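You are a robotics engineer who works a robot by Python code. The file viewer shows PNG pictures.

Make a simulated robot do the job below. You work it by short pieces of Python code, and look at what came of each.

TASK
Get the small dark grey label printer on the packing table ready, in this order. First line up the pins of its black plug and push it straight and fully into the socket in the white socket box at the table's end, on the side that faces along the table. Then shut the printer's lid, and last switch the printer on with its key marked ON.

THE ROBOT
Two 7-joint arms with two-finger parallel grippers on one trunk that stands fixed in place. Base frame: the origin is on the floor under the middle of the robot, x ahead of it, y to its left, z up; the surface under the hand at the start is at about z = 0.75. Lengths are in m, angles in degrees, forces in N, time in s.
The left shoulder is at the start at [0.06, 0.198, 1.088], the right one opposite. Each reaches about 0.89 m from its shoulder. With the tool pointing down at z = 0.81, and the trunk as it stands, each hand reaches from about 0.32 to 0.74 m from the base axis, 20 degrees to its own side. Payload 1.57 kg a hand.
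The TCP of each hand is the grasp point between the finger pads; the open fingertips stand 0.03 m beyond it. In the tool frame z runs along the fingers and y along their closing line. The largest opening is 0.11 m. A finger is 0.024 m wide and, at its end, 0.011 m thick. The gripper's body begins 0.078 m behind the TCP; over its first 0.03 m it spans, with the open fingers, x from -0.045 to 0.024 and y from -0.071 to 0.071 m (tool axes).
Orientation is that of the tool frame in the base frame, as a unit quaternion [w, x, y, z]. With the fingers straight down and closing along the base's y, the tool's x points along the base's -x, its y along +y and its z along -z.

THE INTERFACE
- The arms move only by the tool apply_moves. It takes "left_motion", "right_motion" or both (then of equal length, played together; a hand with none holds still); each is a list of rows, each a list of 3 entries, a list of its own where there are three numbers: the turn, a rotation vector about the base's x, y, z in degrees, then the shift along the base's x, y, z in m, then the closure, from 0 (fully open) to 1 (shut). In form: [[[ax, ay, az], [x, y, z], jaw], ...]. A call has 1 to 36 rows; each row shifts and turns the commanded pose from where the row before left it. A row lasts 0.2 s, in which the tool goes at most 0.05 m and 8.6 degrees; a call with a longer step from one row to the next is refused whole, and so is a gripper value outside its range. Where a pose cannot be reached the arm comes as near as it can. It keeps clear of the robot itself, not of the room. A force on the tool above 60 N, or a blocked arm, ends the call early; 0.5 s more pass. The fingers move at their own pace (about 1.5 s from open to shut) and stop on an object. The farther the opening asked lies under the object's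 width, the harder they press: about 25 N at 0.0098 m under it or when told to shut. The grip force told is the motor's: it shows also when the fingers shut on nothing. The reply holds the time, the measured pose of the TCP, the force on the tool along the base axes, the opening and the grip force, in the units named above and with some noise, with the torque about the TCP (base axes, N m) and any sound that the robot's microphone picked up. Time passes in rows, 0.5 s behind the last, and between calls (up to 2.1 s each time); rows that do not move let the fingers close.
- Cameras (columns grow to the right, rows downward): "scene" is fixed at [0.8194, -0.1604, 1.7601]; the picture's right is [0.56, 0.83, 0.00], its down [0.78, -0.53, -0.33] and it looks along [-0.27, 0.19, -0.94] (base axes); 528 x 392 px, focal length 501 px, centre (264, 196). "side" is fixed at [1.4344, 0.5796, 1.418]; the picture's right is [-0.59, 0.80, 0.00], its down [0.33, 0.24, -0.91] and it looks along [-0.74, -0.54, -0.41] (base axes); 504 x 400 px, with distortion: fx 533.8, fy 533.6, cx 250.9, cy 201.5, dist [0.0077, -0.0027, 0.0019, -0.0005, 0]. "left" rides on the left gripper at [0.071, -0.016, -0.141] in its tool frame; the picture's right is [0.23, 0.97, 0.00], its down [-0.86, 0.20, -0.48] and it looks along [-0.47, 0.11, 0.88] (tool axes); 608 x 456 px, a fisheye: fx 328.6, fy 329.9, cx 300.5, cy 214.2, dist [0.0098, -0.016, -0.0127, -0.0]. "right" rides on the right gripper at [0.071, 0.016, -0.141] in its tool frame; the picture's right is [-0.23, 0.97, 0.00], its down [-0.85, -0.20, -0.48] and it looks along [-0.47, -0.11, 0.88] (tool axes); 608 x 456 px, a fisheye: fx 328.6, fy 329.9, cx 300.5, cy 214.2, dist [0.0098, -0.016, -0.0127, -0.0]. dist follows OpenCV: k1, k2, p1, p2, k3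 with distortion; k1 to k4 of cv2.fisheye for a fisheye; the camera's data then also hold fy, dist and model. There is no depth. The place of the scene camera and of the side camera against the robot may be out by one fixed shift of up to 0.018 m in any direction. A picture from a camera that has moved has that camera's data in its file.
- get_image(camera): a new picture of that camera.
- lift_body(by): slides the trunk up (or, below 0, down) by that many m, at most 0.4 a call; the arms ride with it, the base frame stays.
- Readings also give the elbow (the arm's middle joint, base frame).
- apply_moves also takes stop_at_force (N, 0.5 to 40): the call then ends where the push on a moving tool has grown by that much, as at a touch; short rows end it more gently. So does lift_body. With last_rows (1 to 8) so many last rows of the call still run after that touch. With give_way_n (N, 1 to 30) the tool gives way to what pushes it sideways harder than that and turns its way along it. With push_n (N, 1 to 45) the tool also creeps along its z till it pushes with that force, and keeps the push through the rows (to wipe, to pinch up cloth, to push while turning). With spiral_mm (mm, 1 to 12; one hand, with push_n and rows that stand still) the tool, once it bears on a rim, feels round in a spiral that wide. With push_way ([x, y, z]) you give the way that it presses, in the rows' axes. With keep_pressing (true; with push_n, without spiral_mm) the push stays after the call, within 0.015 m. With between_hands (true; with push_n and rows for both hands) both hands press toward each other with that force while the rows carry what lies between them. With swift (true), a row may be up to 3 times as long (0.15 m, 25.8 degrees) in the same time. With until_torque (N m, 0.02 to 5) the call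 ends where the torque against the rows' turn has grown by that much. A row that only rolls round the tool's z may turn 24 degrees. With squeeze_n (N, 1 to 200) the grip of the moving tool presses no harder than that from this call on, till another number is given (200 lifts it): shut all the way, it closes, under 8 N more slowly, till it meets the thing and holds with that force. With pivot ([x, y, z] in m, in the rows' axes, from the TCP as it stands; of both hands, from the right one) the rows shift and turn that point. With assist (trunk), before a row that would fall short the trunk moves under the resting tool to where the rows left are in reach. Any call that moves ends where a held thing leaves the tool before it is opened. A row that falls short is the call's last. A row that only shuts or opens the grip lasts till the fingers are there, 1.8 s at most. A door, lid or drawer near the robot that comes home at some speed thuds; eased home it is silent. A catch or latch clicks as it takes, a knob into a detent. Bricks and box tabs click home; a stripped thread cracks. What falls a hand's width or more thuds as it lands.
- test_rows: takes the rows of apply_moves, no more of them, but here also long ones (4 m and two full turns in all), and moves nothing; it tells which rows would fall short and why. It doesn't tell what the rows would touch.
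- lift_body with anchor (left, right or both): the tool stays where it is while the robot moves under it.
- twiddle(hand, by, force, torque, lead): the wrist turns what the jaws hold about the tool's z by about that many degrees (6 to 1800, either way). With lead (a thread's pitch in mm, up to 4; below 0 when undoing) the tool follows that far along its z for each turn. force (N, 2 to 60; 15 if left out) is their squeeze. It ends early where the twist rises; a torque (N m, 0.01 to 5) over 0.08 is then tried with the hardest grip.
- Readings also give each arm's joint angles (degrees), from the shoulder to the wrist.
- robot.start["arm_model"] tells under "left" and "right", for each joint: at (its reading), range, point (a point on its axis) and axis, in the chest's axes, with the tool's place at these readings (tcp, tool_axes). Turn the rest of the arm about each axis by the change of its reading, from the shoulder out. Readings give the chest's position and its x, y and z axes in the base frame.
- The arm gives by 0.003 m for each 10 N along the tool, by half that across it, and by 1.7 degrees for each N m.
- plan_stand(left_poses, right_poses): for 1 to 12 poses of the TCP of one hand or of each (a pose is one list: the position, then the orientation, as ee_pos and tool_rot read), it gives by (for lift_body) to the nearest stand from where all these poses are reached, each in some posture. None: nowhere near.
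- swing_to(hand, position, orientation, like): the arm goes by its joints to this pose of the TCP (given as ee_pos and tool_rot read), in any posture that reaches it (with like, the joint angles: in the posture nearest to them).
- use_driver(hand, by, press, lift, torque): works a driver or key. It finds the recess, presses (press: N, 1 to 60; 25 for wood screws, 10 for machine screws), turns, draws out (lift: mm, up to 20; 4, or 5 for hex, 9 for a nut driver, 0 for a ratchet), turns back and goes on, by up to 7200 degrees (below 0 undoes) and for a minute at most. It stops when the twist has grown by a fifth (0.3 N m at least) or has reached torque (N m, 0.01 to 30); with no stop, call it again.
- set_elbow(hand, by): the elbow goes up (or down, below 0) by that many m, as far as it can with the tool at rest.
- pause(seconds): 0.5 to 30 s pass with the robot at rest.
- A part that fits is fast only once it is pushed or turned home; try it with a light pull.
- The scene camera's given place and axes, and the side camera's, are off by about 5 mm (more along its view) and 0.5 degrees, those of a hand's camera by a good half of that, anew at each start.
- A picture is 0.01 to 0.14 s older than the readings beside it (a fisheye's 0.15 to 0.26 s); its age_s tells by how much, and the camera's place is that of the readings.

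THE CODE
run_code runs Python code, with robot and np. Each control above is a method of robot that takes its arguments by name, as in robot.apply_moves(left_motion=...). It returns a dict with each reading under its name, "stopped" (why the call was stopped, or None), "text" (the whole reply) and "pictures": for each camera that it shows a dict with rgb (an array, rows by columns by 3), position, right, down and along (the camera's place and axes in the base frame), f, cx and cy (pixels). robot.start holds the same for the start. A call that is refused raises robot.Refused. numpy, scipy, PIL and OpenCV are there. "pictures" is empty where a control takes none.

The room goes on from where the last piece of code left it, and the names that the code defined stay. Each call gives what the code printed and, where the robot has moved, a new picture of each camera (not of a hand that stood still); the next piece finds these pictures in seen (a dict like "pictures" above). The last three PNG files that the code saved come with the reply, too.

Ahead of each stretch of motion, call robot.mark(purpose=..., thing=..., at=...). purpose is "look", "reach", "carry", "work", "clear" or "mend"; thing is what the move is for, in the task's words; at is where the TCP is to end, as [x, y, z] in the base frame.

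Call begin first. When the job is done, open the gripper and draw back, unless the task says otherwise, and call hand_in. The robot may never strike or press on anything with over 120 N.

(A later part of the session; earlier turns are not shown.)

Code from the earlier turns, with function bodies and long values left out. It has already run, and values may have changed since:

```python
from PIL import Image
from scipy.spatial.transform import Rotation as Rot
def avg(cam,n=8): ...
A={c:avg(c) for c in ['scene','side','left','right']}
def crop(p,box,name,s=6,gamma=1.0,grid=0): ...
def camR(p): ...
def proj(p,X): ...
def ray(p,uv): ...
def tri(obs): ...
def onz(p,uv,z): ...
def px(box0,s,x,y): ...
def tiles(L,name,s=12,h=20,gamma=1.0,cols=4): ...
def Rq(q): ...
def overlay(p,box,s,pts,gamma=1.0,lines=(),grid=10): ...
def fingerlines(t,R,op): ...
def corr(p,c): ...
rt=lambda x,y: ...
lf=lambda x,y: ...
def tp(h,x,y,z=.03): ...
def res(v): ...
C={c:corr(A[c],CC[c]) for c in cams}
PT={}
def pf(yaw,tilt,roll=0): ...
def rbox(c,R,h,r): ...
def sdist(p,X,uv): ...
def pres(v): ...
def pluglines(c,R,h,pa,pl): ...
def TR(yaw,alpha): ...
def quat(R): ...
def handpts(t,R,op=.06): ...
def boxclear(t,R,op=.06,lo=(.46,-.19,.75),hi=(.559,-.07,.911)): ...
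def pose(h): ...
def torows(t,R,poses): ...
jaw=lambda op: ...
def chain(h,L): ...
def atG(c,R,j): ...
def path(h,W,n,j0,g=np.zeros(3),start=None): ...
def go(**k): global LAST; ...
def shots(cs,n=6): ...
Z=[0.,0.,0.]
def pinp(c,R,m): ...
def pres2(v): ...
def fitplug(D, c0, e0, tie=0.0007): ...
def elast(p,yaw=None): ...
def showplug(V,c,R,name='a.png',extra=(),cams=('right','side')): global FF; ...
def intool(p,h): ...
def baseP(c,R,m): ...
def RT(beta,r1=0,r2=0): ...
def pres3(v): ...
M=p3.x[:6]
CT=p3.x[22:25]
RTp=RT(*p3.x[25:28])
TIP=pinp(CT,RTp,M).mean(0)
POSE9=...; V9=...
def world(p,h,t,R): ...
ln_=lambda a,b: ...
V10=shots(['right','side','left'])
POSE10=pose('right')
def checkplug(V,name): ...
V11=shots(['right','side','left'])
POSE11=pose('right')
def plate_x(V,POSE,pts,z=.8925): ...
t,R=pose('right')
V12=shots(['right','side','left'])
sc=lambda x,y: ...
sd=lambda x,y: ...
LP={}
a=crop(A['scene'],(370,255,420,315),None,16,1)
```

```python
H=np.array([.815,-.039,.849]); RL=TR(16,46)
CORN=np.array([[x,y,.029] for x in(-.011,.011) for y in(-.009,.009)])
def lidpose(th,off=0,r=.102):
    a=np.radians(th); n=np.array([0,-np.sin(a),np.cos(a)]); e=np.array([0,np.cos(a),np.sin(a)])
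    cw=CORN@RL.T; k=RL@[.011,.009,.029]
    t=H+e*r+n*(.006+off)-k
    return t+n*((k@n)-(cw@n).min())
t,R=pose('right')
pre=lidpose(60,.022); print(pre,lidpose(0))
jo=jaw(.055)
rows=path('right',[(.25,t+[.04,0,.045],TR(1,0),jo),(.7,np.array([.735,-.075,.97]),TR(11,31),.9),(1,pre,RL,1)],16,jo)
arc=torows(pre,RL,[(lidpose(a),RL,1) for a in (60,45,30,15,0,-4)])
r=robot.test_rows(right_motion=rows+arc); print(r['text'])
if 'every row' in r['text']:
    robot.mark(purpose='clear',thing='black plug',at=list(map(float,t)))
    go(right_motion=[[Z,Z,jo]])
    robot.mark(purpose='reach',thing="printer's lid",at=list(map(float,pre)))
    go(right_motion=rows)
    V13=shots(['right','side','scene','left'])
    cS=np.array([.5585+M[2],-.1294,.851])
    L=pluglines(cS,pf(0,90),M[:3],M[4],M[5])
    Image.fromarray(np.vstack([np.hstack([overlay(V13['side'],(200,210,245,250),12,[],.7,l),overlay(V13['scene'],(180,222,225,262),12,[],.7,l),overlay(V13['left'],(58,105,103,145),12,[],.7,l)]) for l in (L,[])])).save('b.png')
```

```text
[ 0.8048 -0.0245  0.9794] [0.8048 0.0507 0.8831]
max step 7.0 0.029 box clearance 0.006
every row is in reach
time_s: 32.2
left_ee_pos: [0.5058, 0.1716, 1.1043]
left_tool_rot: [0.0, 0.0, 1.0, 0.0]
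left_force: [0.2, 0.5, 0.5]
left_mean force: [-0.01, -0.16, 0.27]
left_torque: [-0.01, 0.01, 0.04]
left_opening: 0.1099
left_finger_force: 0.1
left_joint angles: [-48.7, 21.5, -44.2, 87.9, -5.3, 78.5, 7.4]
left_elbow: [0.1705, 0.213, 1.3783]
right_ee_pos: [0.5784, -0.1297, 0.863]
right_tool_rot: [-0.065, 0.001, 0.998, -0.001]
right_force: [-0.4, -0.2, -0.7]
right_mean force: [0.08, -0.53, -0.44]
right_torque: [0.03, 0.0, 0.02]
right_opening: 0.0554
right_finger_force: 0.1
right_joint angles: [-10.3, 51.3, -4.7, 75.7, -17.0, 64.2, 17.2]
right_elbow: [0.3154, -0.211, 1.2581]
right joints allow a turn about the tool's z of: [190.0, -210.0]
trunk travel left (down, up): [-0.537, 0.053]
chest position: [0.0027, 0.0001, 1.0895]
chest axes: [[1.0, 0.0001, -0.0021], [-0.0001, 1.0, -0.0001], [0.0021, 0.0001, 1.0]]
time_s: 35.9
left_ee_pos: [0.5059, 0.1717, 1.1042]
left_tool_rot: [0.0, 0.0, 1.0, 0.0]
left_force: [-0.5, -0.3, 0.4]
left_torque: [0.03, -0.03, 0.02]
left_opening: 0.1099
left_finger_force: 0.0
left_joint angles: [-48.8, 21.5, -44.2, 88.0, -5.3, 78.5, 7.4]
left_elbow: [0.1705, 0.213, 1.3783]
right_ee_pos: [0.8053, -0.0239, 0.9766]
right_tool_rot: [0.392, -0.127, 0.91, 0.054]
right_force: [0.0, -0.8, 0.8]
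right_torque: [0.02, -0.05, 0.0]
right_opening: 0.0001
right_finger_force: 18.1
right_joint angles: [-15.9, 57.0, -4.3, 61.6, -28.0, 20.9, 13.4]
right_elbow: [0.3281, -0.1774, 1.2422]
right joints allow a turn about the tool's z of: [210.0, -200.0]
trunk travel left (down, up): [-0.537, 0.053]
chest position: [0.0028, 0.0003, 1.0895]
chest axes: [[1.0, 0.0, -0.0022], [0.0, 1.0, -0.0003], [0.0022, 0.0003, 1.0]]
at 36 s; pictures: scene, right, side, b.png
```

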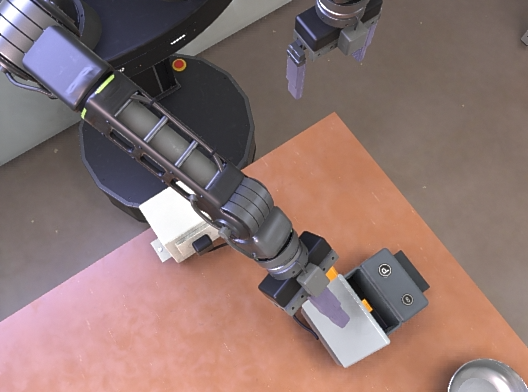

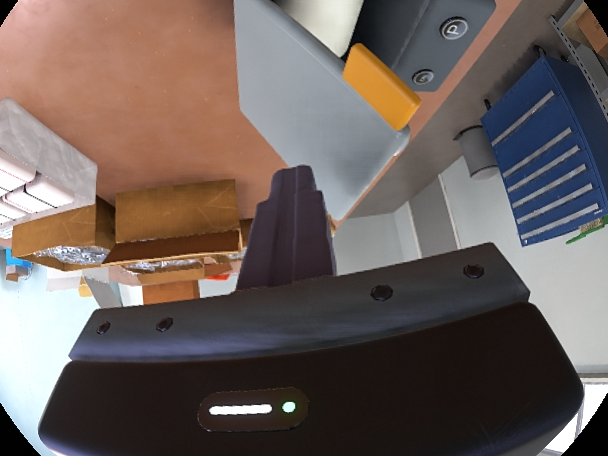

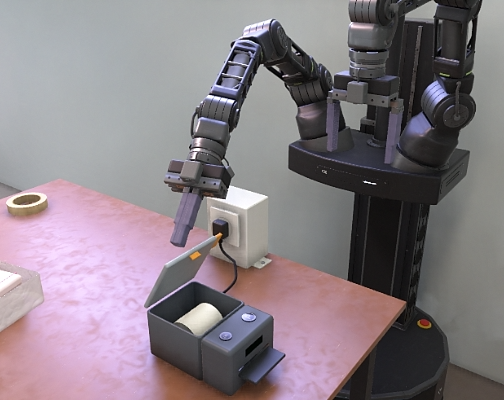

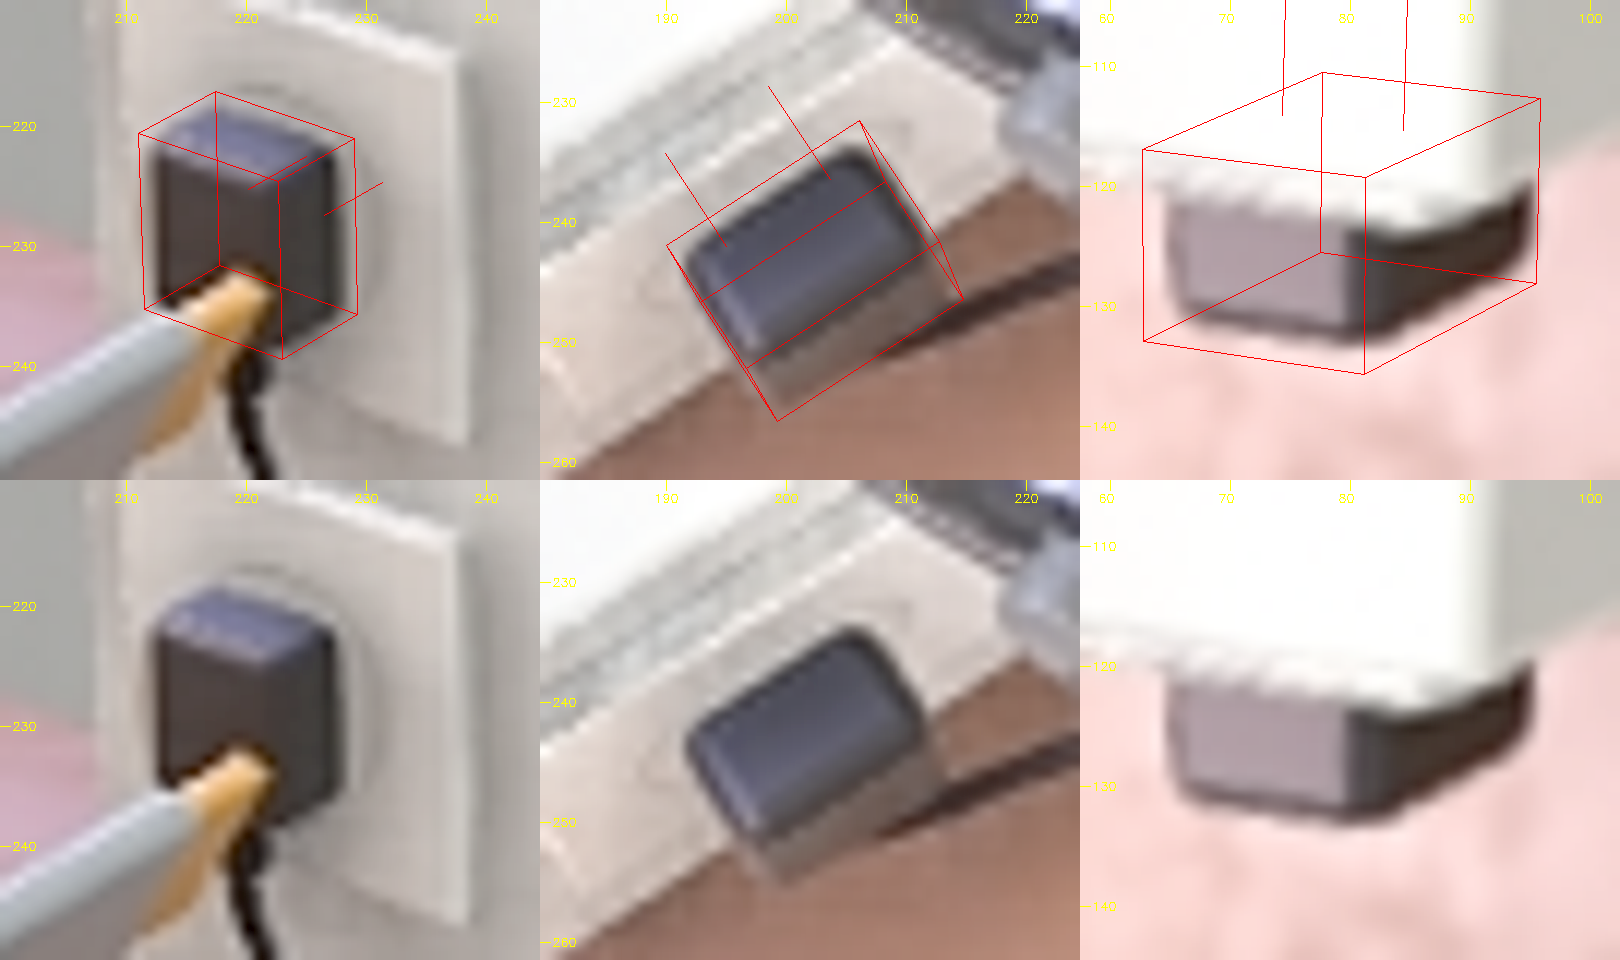

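```python
robot.mark(purpose='work',thing="printer's lid",at=list(map(float,lidpose(0))))
t,R=pose('right')
W=[(lidpose(60,.011),RL,1)]+[(lidpose(a),RL,1) for a in list(range(60,5,-6))+[4,2,1,0,-1,-2,-3,-4,-5]]
rows=torows(pre,RL,W)
go(right_motion=rows,stop_at_force=15)
V14=shots(['right','side','scene'])
Image.fromarray(np.hstack([crop(V14['side'],(130,240,300,400),None,5,.8,10),crop(V14['scene'],(280,225,450,385),None,5,.8,10)])).save('c.png')
```

```text
time_s: 43.3
left_ee_pos: [0.5059, 0.172, 1.1044]
left_tool_rot: [0.0, 0.0, 1.0, 0.0]
left_force: [0.2, -0.3, 0.9]
left_torque: [0.04, -0.01, -0.03]
left_opening: 0.1099
left_finger_force: 0.0
left_joint angles: [-48.7, 21.5, -44.2, 87.9, -5.3, 78.6, 7.4]
left_elbow: [0.1705, 0.213, 1.3783]
right_ee_pos: [0.8076, 0.0512, 0.8851]
right_tool_rot: [0.397, -0.127, 0.907, 0.057]
right_force: [-0.4, -0.2, 2.5]
right_torque: [0.03, -0.03, 0.02]
right_opening: 0.0001
right_finger_force: 17.7
right_joint angles: [-22.6, 73.1, -12.1, 52.4, -28.1, 15.4, 23.8]
right_elbow: [0.3434, -0.1146, 1.18]
right joints allow a turn about the tool's z of: [200.0, -210.0]
trunk travel left (down, up): [-0.537, 0.053]
chest position: [0.0026, 0.0005, 1.0893]
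chest axes: [[1.0, 0.0, -0.002], [0.0, 1.0, -0.0005], [0.002, 0.0005, 1.0]]
heard: click
stopped in row 20 (right hand): the force on the tool changed by as much as was asked; the commanded pose now lies on the row's line, as far along as the tool got
at 43 s; pictures: scene, right, side, c.png
```

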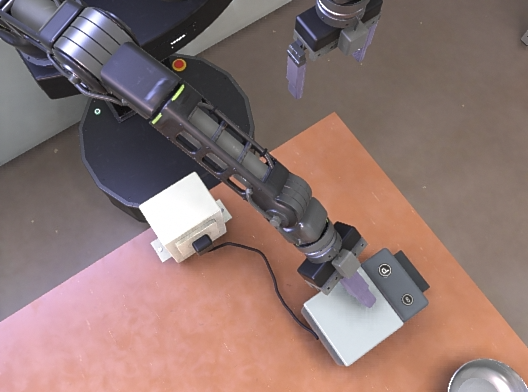

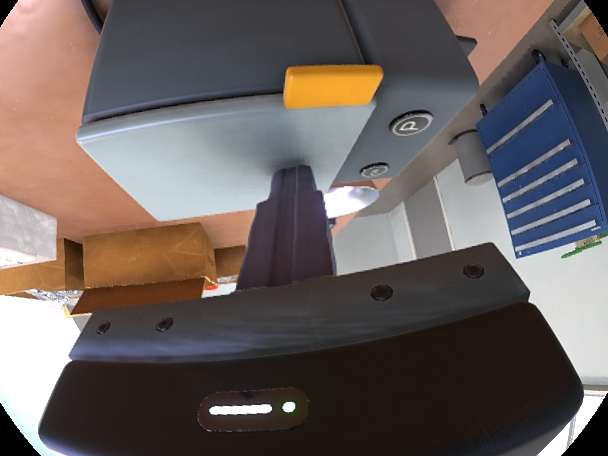

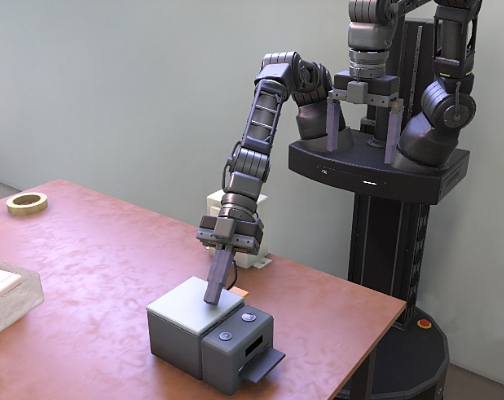

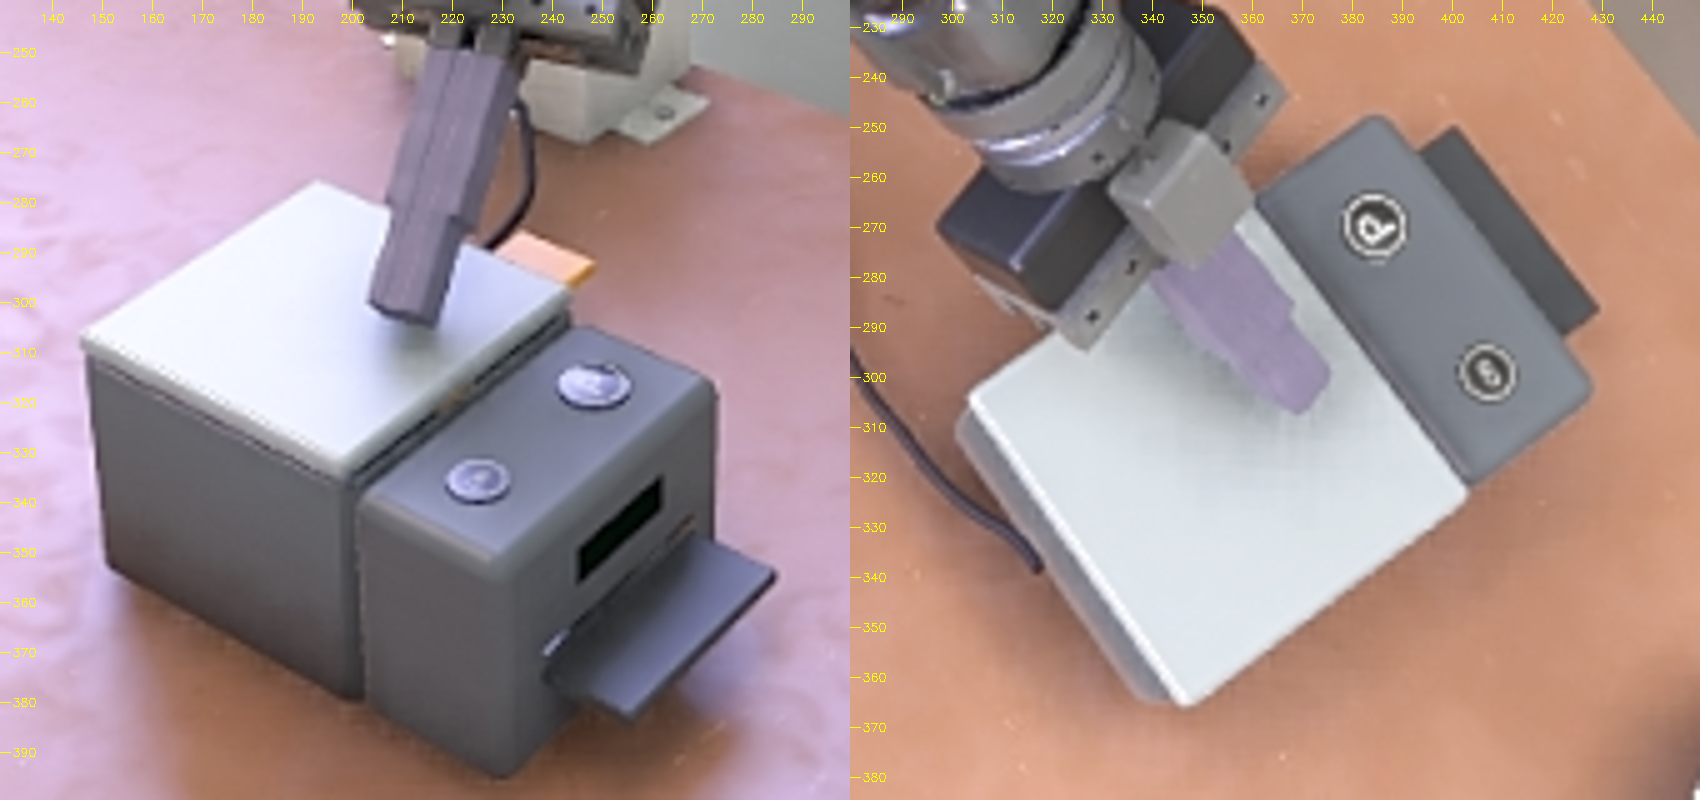

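```python
KEY=PT['kON'].copy()
pw=V14['right']; print('key from right cam',tri([(pw,(374.5,170.5)),(C['scene'],px((290,235),7,822,451))]))
RK=TR(-5,47)@Rot.from_euler('z',-28,degrees=True).as_matrix()
cs=np.array([[.0115,y,.029] for y in(-.009,.009)]); KC=cs[(cs@RK.T)[:,2].argmin()]; print(KC,cs@RK.T)
t,R=pose('right'); rend=np.array([.64,-.2,1.03])
rr=path('right',[(.25,t+[-.015,-.02,.05],TR(15,45),1),(1,rend,TR(0,22),0)],17,1)
lr=path('left',[(.7,KEY+[-.06,.012,.11],TR(-4,38)@Rot.from_euler('z',-22,degrees=True).as_matrix(),1),(1,KEY+[0,0,.022],RK,1)],17,0,KC)
r=robot.test_rows(right_motion=rr+[[Z,Z,0]],left_motion=lr+[[Z,[0,0,-.035],1]]); print(r['text'])
if 'every row' in r['text']:
    robot.mark(purpose='reach',thing='key marked ON',at=list(map(float,KEY-RK@KC)))
    go(right_motion=rr,left_motion=lr)
    V15=shots(['left','side','scene']); t,R=pose('left'); print('corner',t+R@KC)
    k=t+R@KC; L=[[k,[k[0],k[1],KEY[2]]]]
    u=proj(V15['left'],KEY)[0].astype(int)
    Image.fromarray(np.hstack([overlay(V15['left'],(u[0]-70,u[1]-50,u[0]+70,u[1]+90),6,[KEY],.8,L),overlay(V15['side'],(140,260,280,400),6,[KEY],.8,L)])).save('d.png')
```

```text
key from right cam (array([0.8621, 0.1208, 0.8481]), [array([0.1, 0. ]), array([-0.,  0.])])
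[0.0115 0.009  0.029 ] [[ 0.0159 -0.0148 -0.0241]
 [ 0.0116  0.0015 -0.0303]]
max step 3.1 0.032 box clearance 0.091
max step 4.6 0.035 box clearance 0.188
every row is in reach
time_s: 47.6
left_ee_pos: [0.8492, 0.12, 0.8991]
left_tool_rot: [0.38, -0.183, 0.9, -0.113]
left_force: [-0.2, -0.2, 0.4]
left_torque: [0.03, -0.02, -0.02]
left_opening: 0.0001
left_finger_force: 18.0
left_joint angles: [-17.4, 71.0, -29.8, 49.9, 16.0, 17.7, 19.5]
left_elbow: [0.3558, 0.1531, 1.181]
right_ee_pos: [0.6389, -0.2018, 1.03]
right_tool_rot: [0.184, -0.001, 0.983, -0.003]
right_force: [0.2, -0.7, 0.1]
right_torque: [0.03, 0.03, 0.02]
right_opening: 0.11
right_finger_force: 0.0
right_joint angles: [-15.5, 26.8, -12.0, 87.4, -21.3, 47.8, 13.6]
right_elbow: [0.2262, -0.2504, 1.3441]
left joints allow a turn about the tool's z of: [230.0, -180.0]
right joints allow a turn about the tool's z of: [210.0, -200.0]
trunk travel left (down, up): [-0.537, 0.053]
chest position: [0.0032, -0.0003, 1.0895]
chest axes: [[1.0, 0.0, -0.0026], [0.0, 1.0, 0.0003], [0.0026, -0.0003, 1.0]]
corner [0.8606 0.1215 0.8687]
at 48 s; pictures: scene, right, left, side, d.png
```

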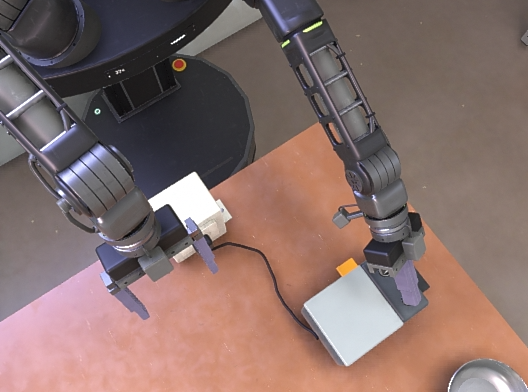

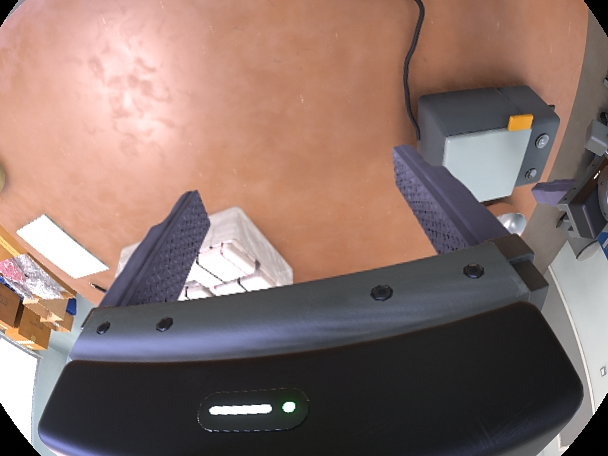

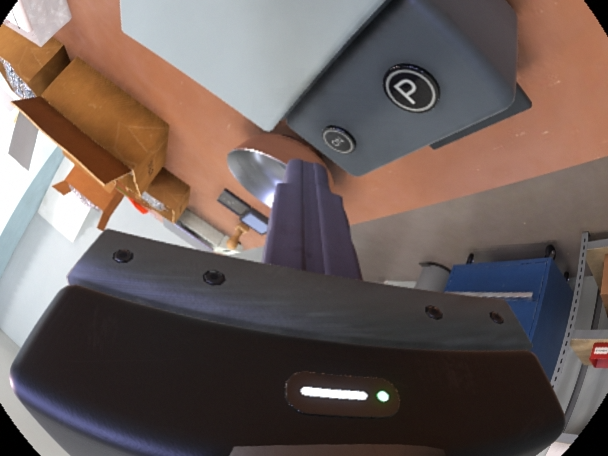

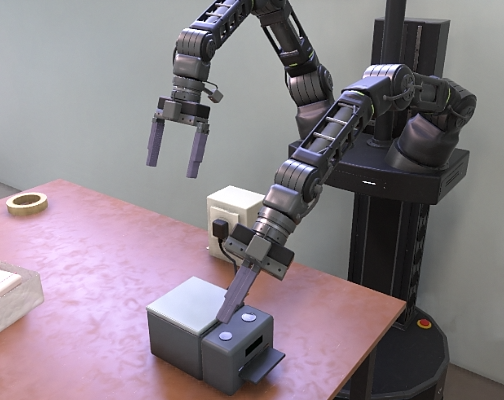

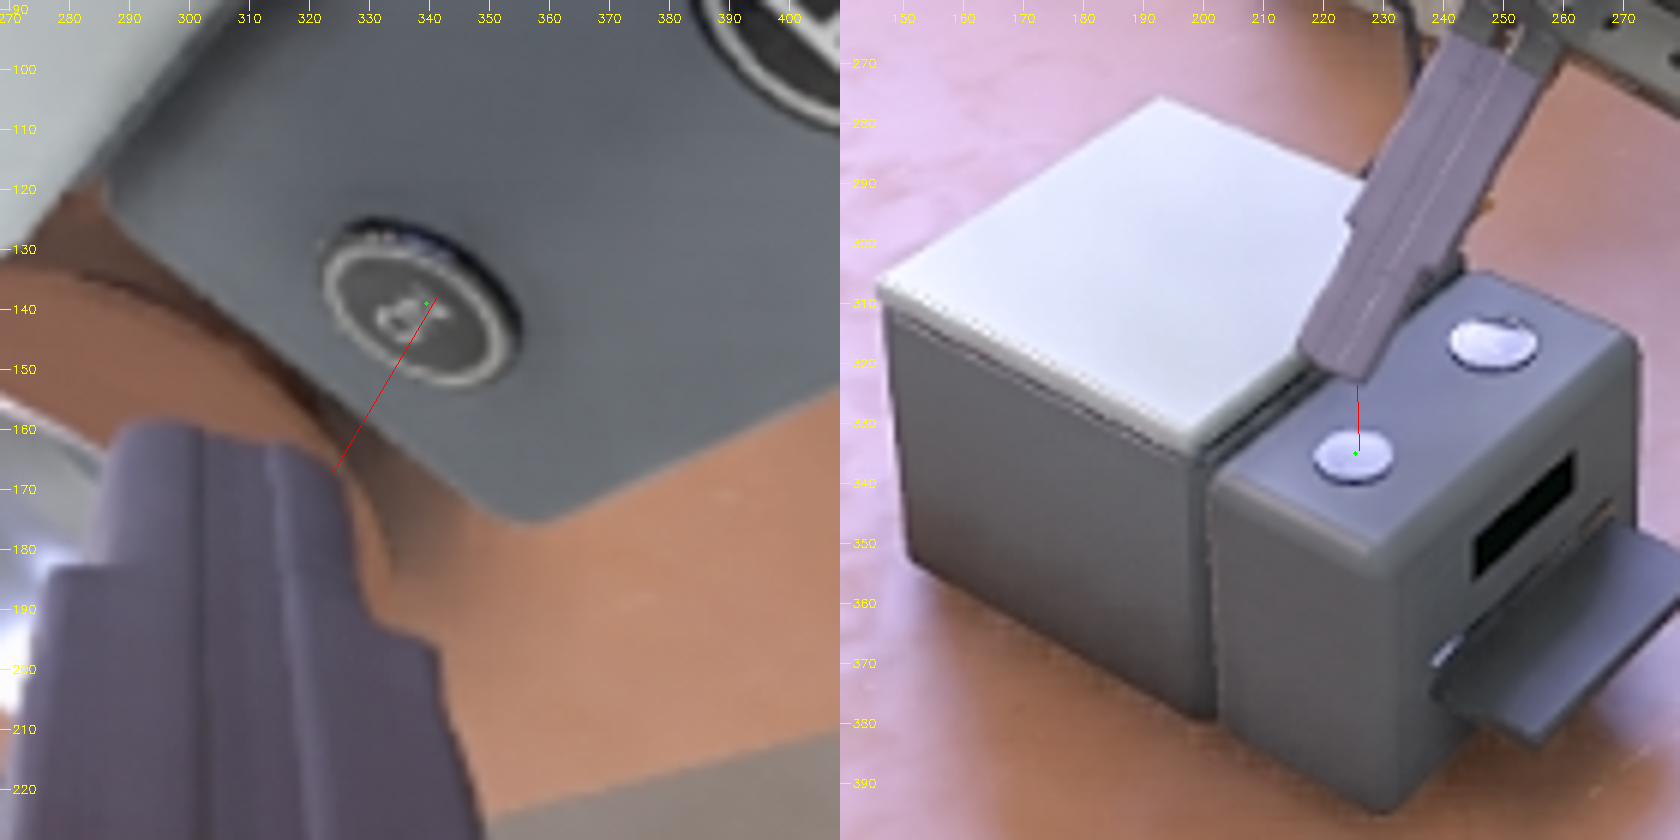

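```python
robot.mark(purpose='work',thing='key marked ON',at=list(map(float,KEY-RK@KC)))
rows=[[Z,[.0003,0,-.005],1]]*3+[[Z,[0,0,-.002],1]]*9+[[Z,[0,0,.006],1],[Z,[-.002,0,.012],1],[Z,[-.004,0,.012],1]]
go(left_motion=rows,stop_at_force=9,last_rows=3)
V16=shots(['left','side','scene'])
Image.fromarray(np.hstack([crop(V['side'],(170,280,290,400),None,7,.8,10) for V in (V15,V16)])).save('e.png')
```

```text
time_s: 51.5
left_ee_pos: [0.8439, 0.1186, 0.906]
left_tool_rot: [0.381, -0.183, 0.899, -0.114]
left_force: [0.4, -0.1, 0.0]
left_torque: [0.0, 0.03, 0.01]
left_opening: 0.0001
left_finger_force: 17.9
left_joint angles: [-18.3, 69.1, -29.6, 52.8, 15.6, 16.6, 19.3]
left_elbow: [0.3502, 0.1529, 1.1892]
right_ee_pos: [0.639, -0.2018, 1.03]
right_tool_rot: [0.184, -0.001, 0.983, -0.003]
right_force: [0.1, -0.1, 0.3]
right_torque: [0.0, -0.02, 0.02]
right_opening: 0.11
right_finger_force: 0.0
right_joint angles: [-15.5, 26.8, -12.0, 87.4, -21.3, 47.8, 13.6]
right_elbow: [0.2262, -0.2504, 1.3441]
left joints allow a turn about the tool's z of: [240.0, -180.0]
a touch in row 11; it went on from row 13
trunk travel left (down, up): [-0.537, 0.053]
chest position: [0.0032, -0.0004, 1.0894]
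chest axes: [[1.0, 0.0, -0.0026], [0.0, 1.0, 0.0004], [0.0026, -0.0004, 1.0]]
heard: click
at 51 s; pictures: scene, left, side, e.png
```

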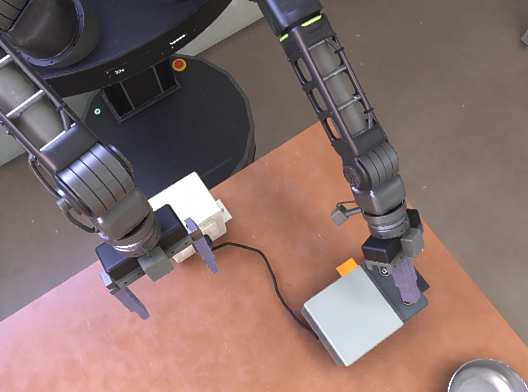

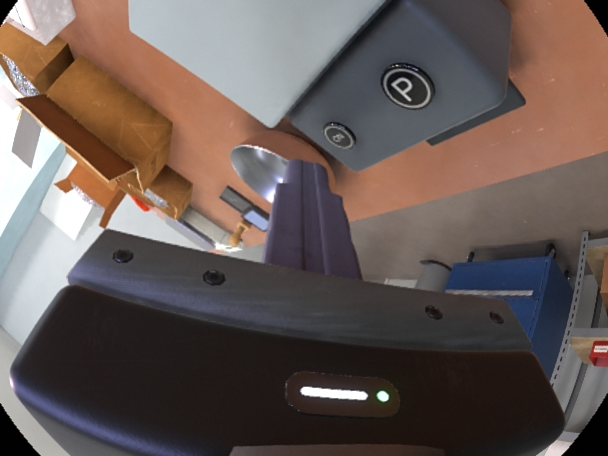

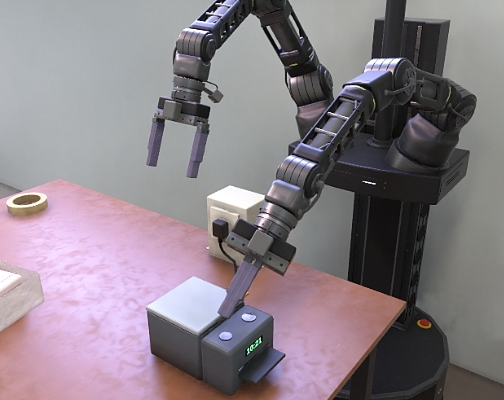

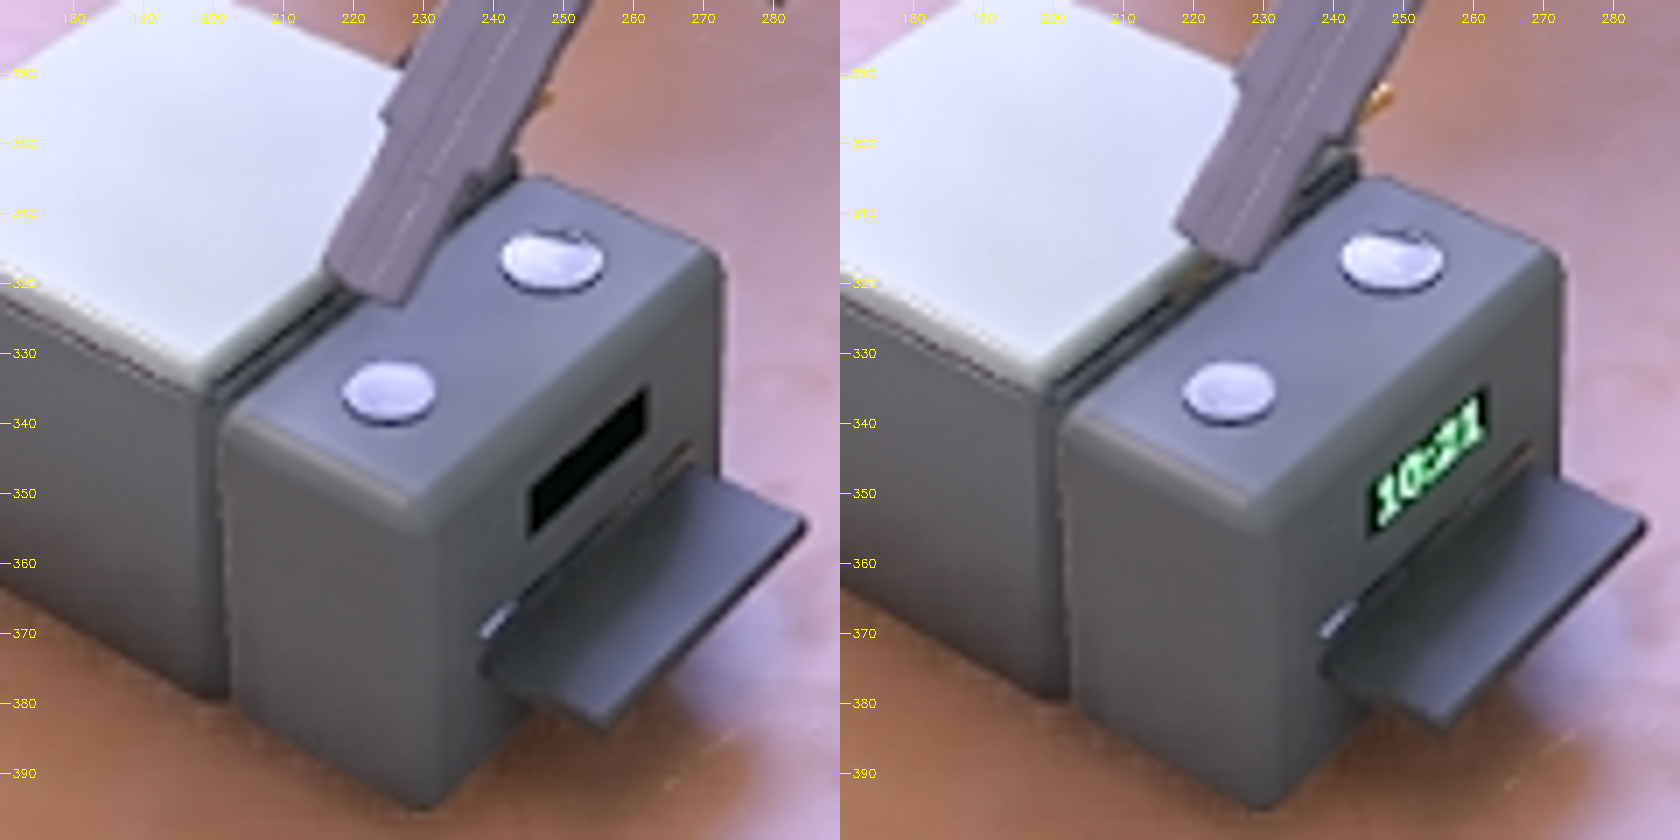

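```python
t,R=pose('left'); lend=np.array([.66,.18,1.04])
robot.mark(purpose='clear',thing='label printer',at=list(map(float,lend)))
lr=path('left',[(.3,t+[-.04,.012,.055],TR(-3,41)@Rot.from_euler('z',-21,degrees=True).as_matrix(),.85),(1,lend,TR(0,22),0)],12,1)
go(left_motion=lr)
V17=shots(['side','scene'])
crop(V17['side'],(130,175,310,400),'f.png',5,.8,10)
```

```text
max step 4.1 0.027 box clearance 0.186
time_s: 54.3
left_ee_pos: [0.6593, 0.1813, 1.0409]
left_tool_rot: [0.192, 0.0, 0.981, 0.0]
left_force: [-0.5, 0.5, -0.6]
left_torque: [-0.01, 0.01, 0.03]
left_opening: 0.1096
left_finger_force: 0.0
left_joint angles: [-33.7, 34.7, -36.8, 81.1, -1.3, 48.5, 2.6]
left_elbow: [0.2363, 0.192, 1.344]
right_ee_pos: [0.639, -0.2016, 1.03]
right_tool_rot: [0.184, -0.001, 0.983, -0.003]
right_force: [0.2, -0.4, 0.2]
right_torque: [-0.01, 0.0, 0.02]
right_opening: 0.11
right_finger_force: 0.1
right_joint angles: [-15.5, 26.9, -12.0, 87.2, -21.2, 47.8, 13.5]
right_elbow: [0.2232, -0.2523, 1.3454]
left joints allow a turn about the tool's z of: [190.0, -200.0]
trunk travel left (down, up): [-0.537, 0.053]
chest position: [0.0027, -0.0002, 1.0895]
chest axes: [[1.0, 0.0, -0.0022], [0.0, 1.0, 0.0002], [0.0022, -0.0002, 1.0]]
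at 54 s; pictures: scene, left, side, f.png
```

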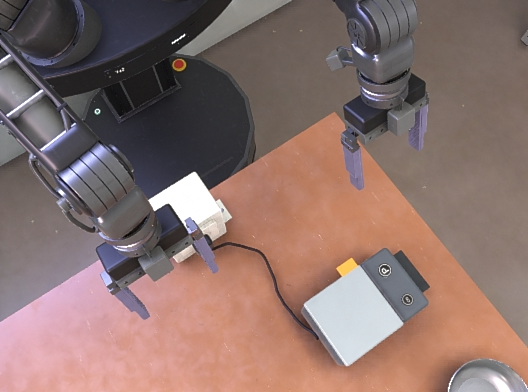

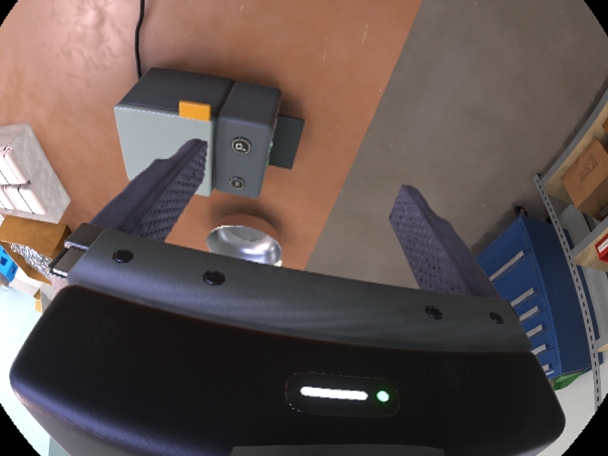

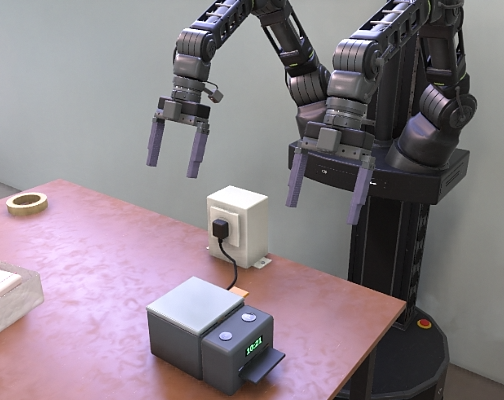

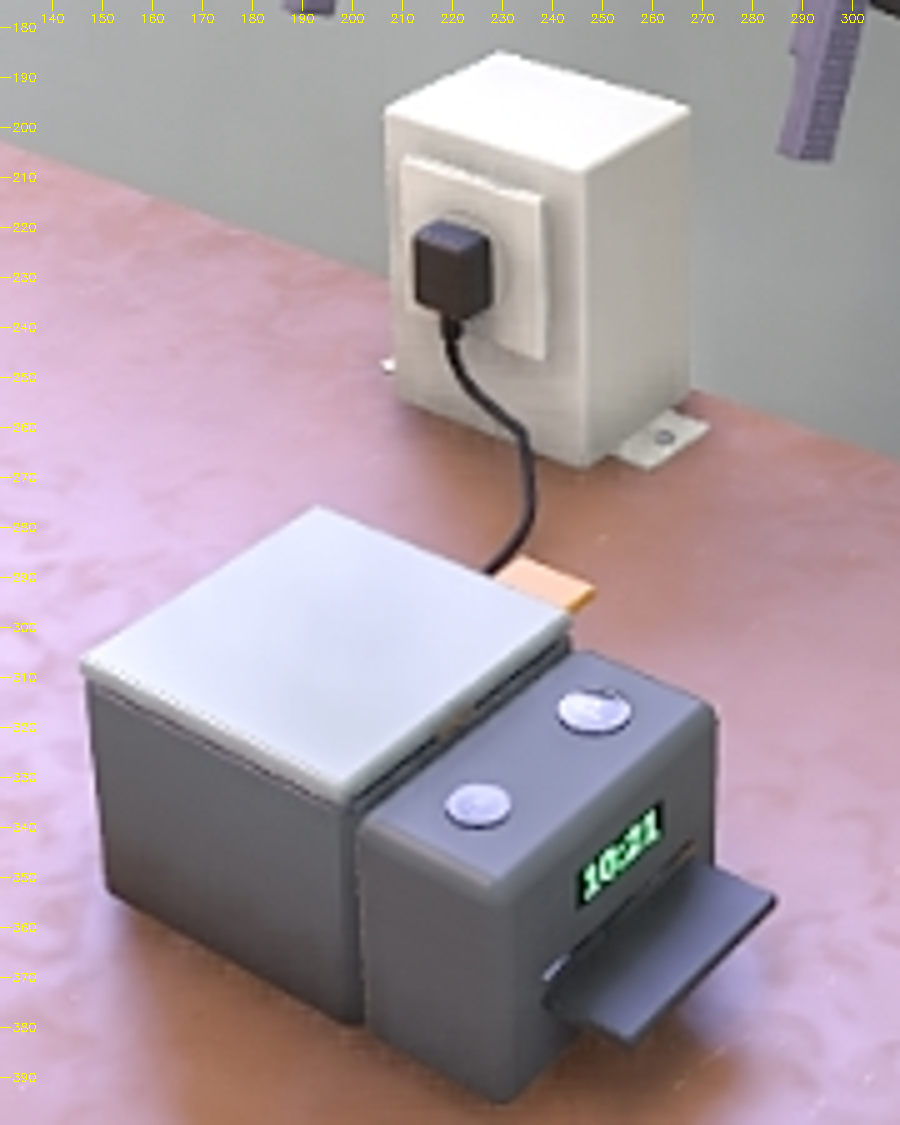

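Request:
hand_in()

```text
Handed in.
```

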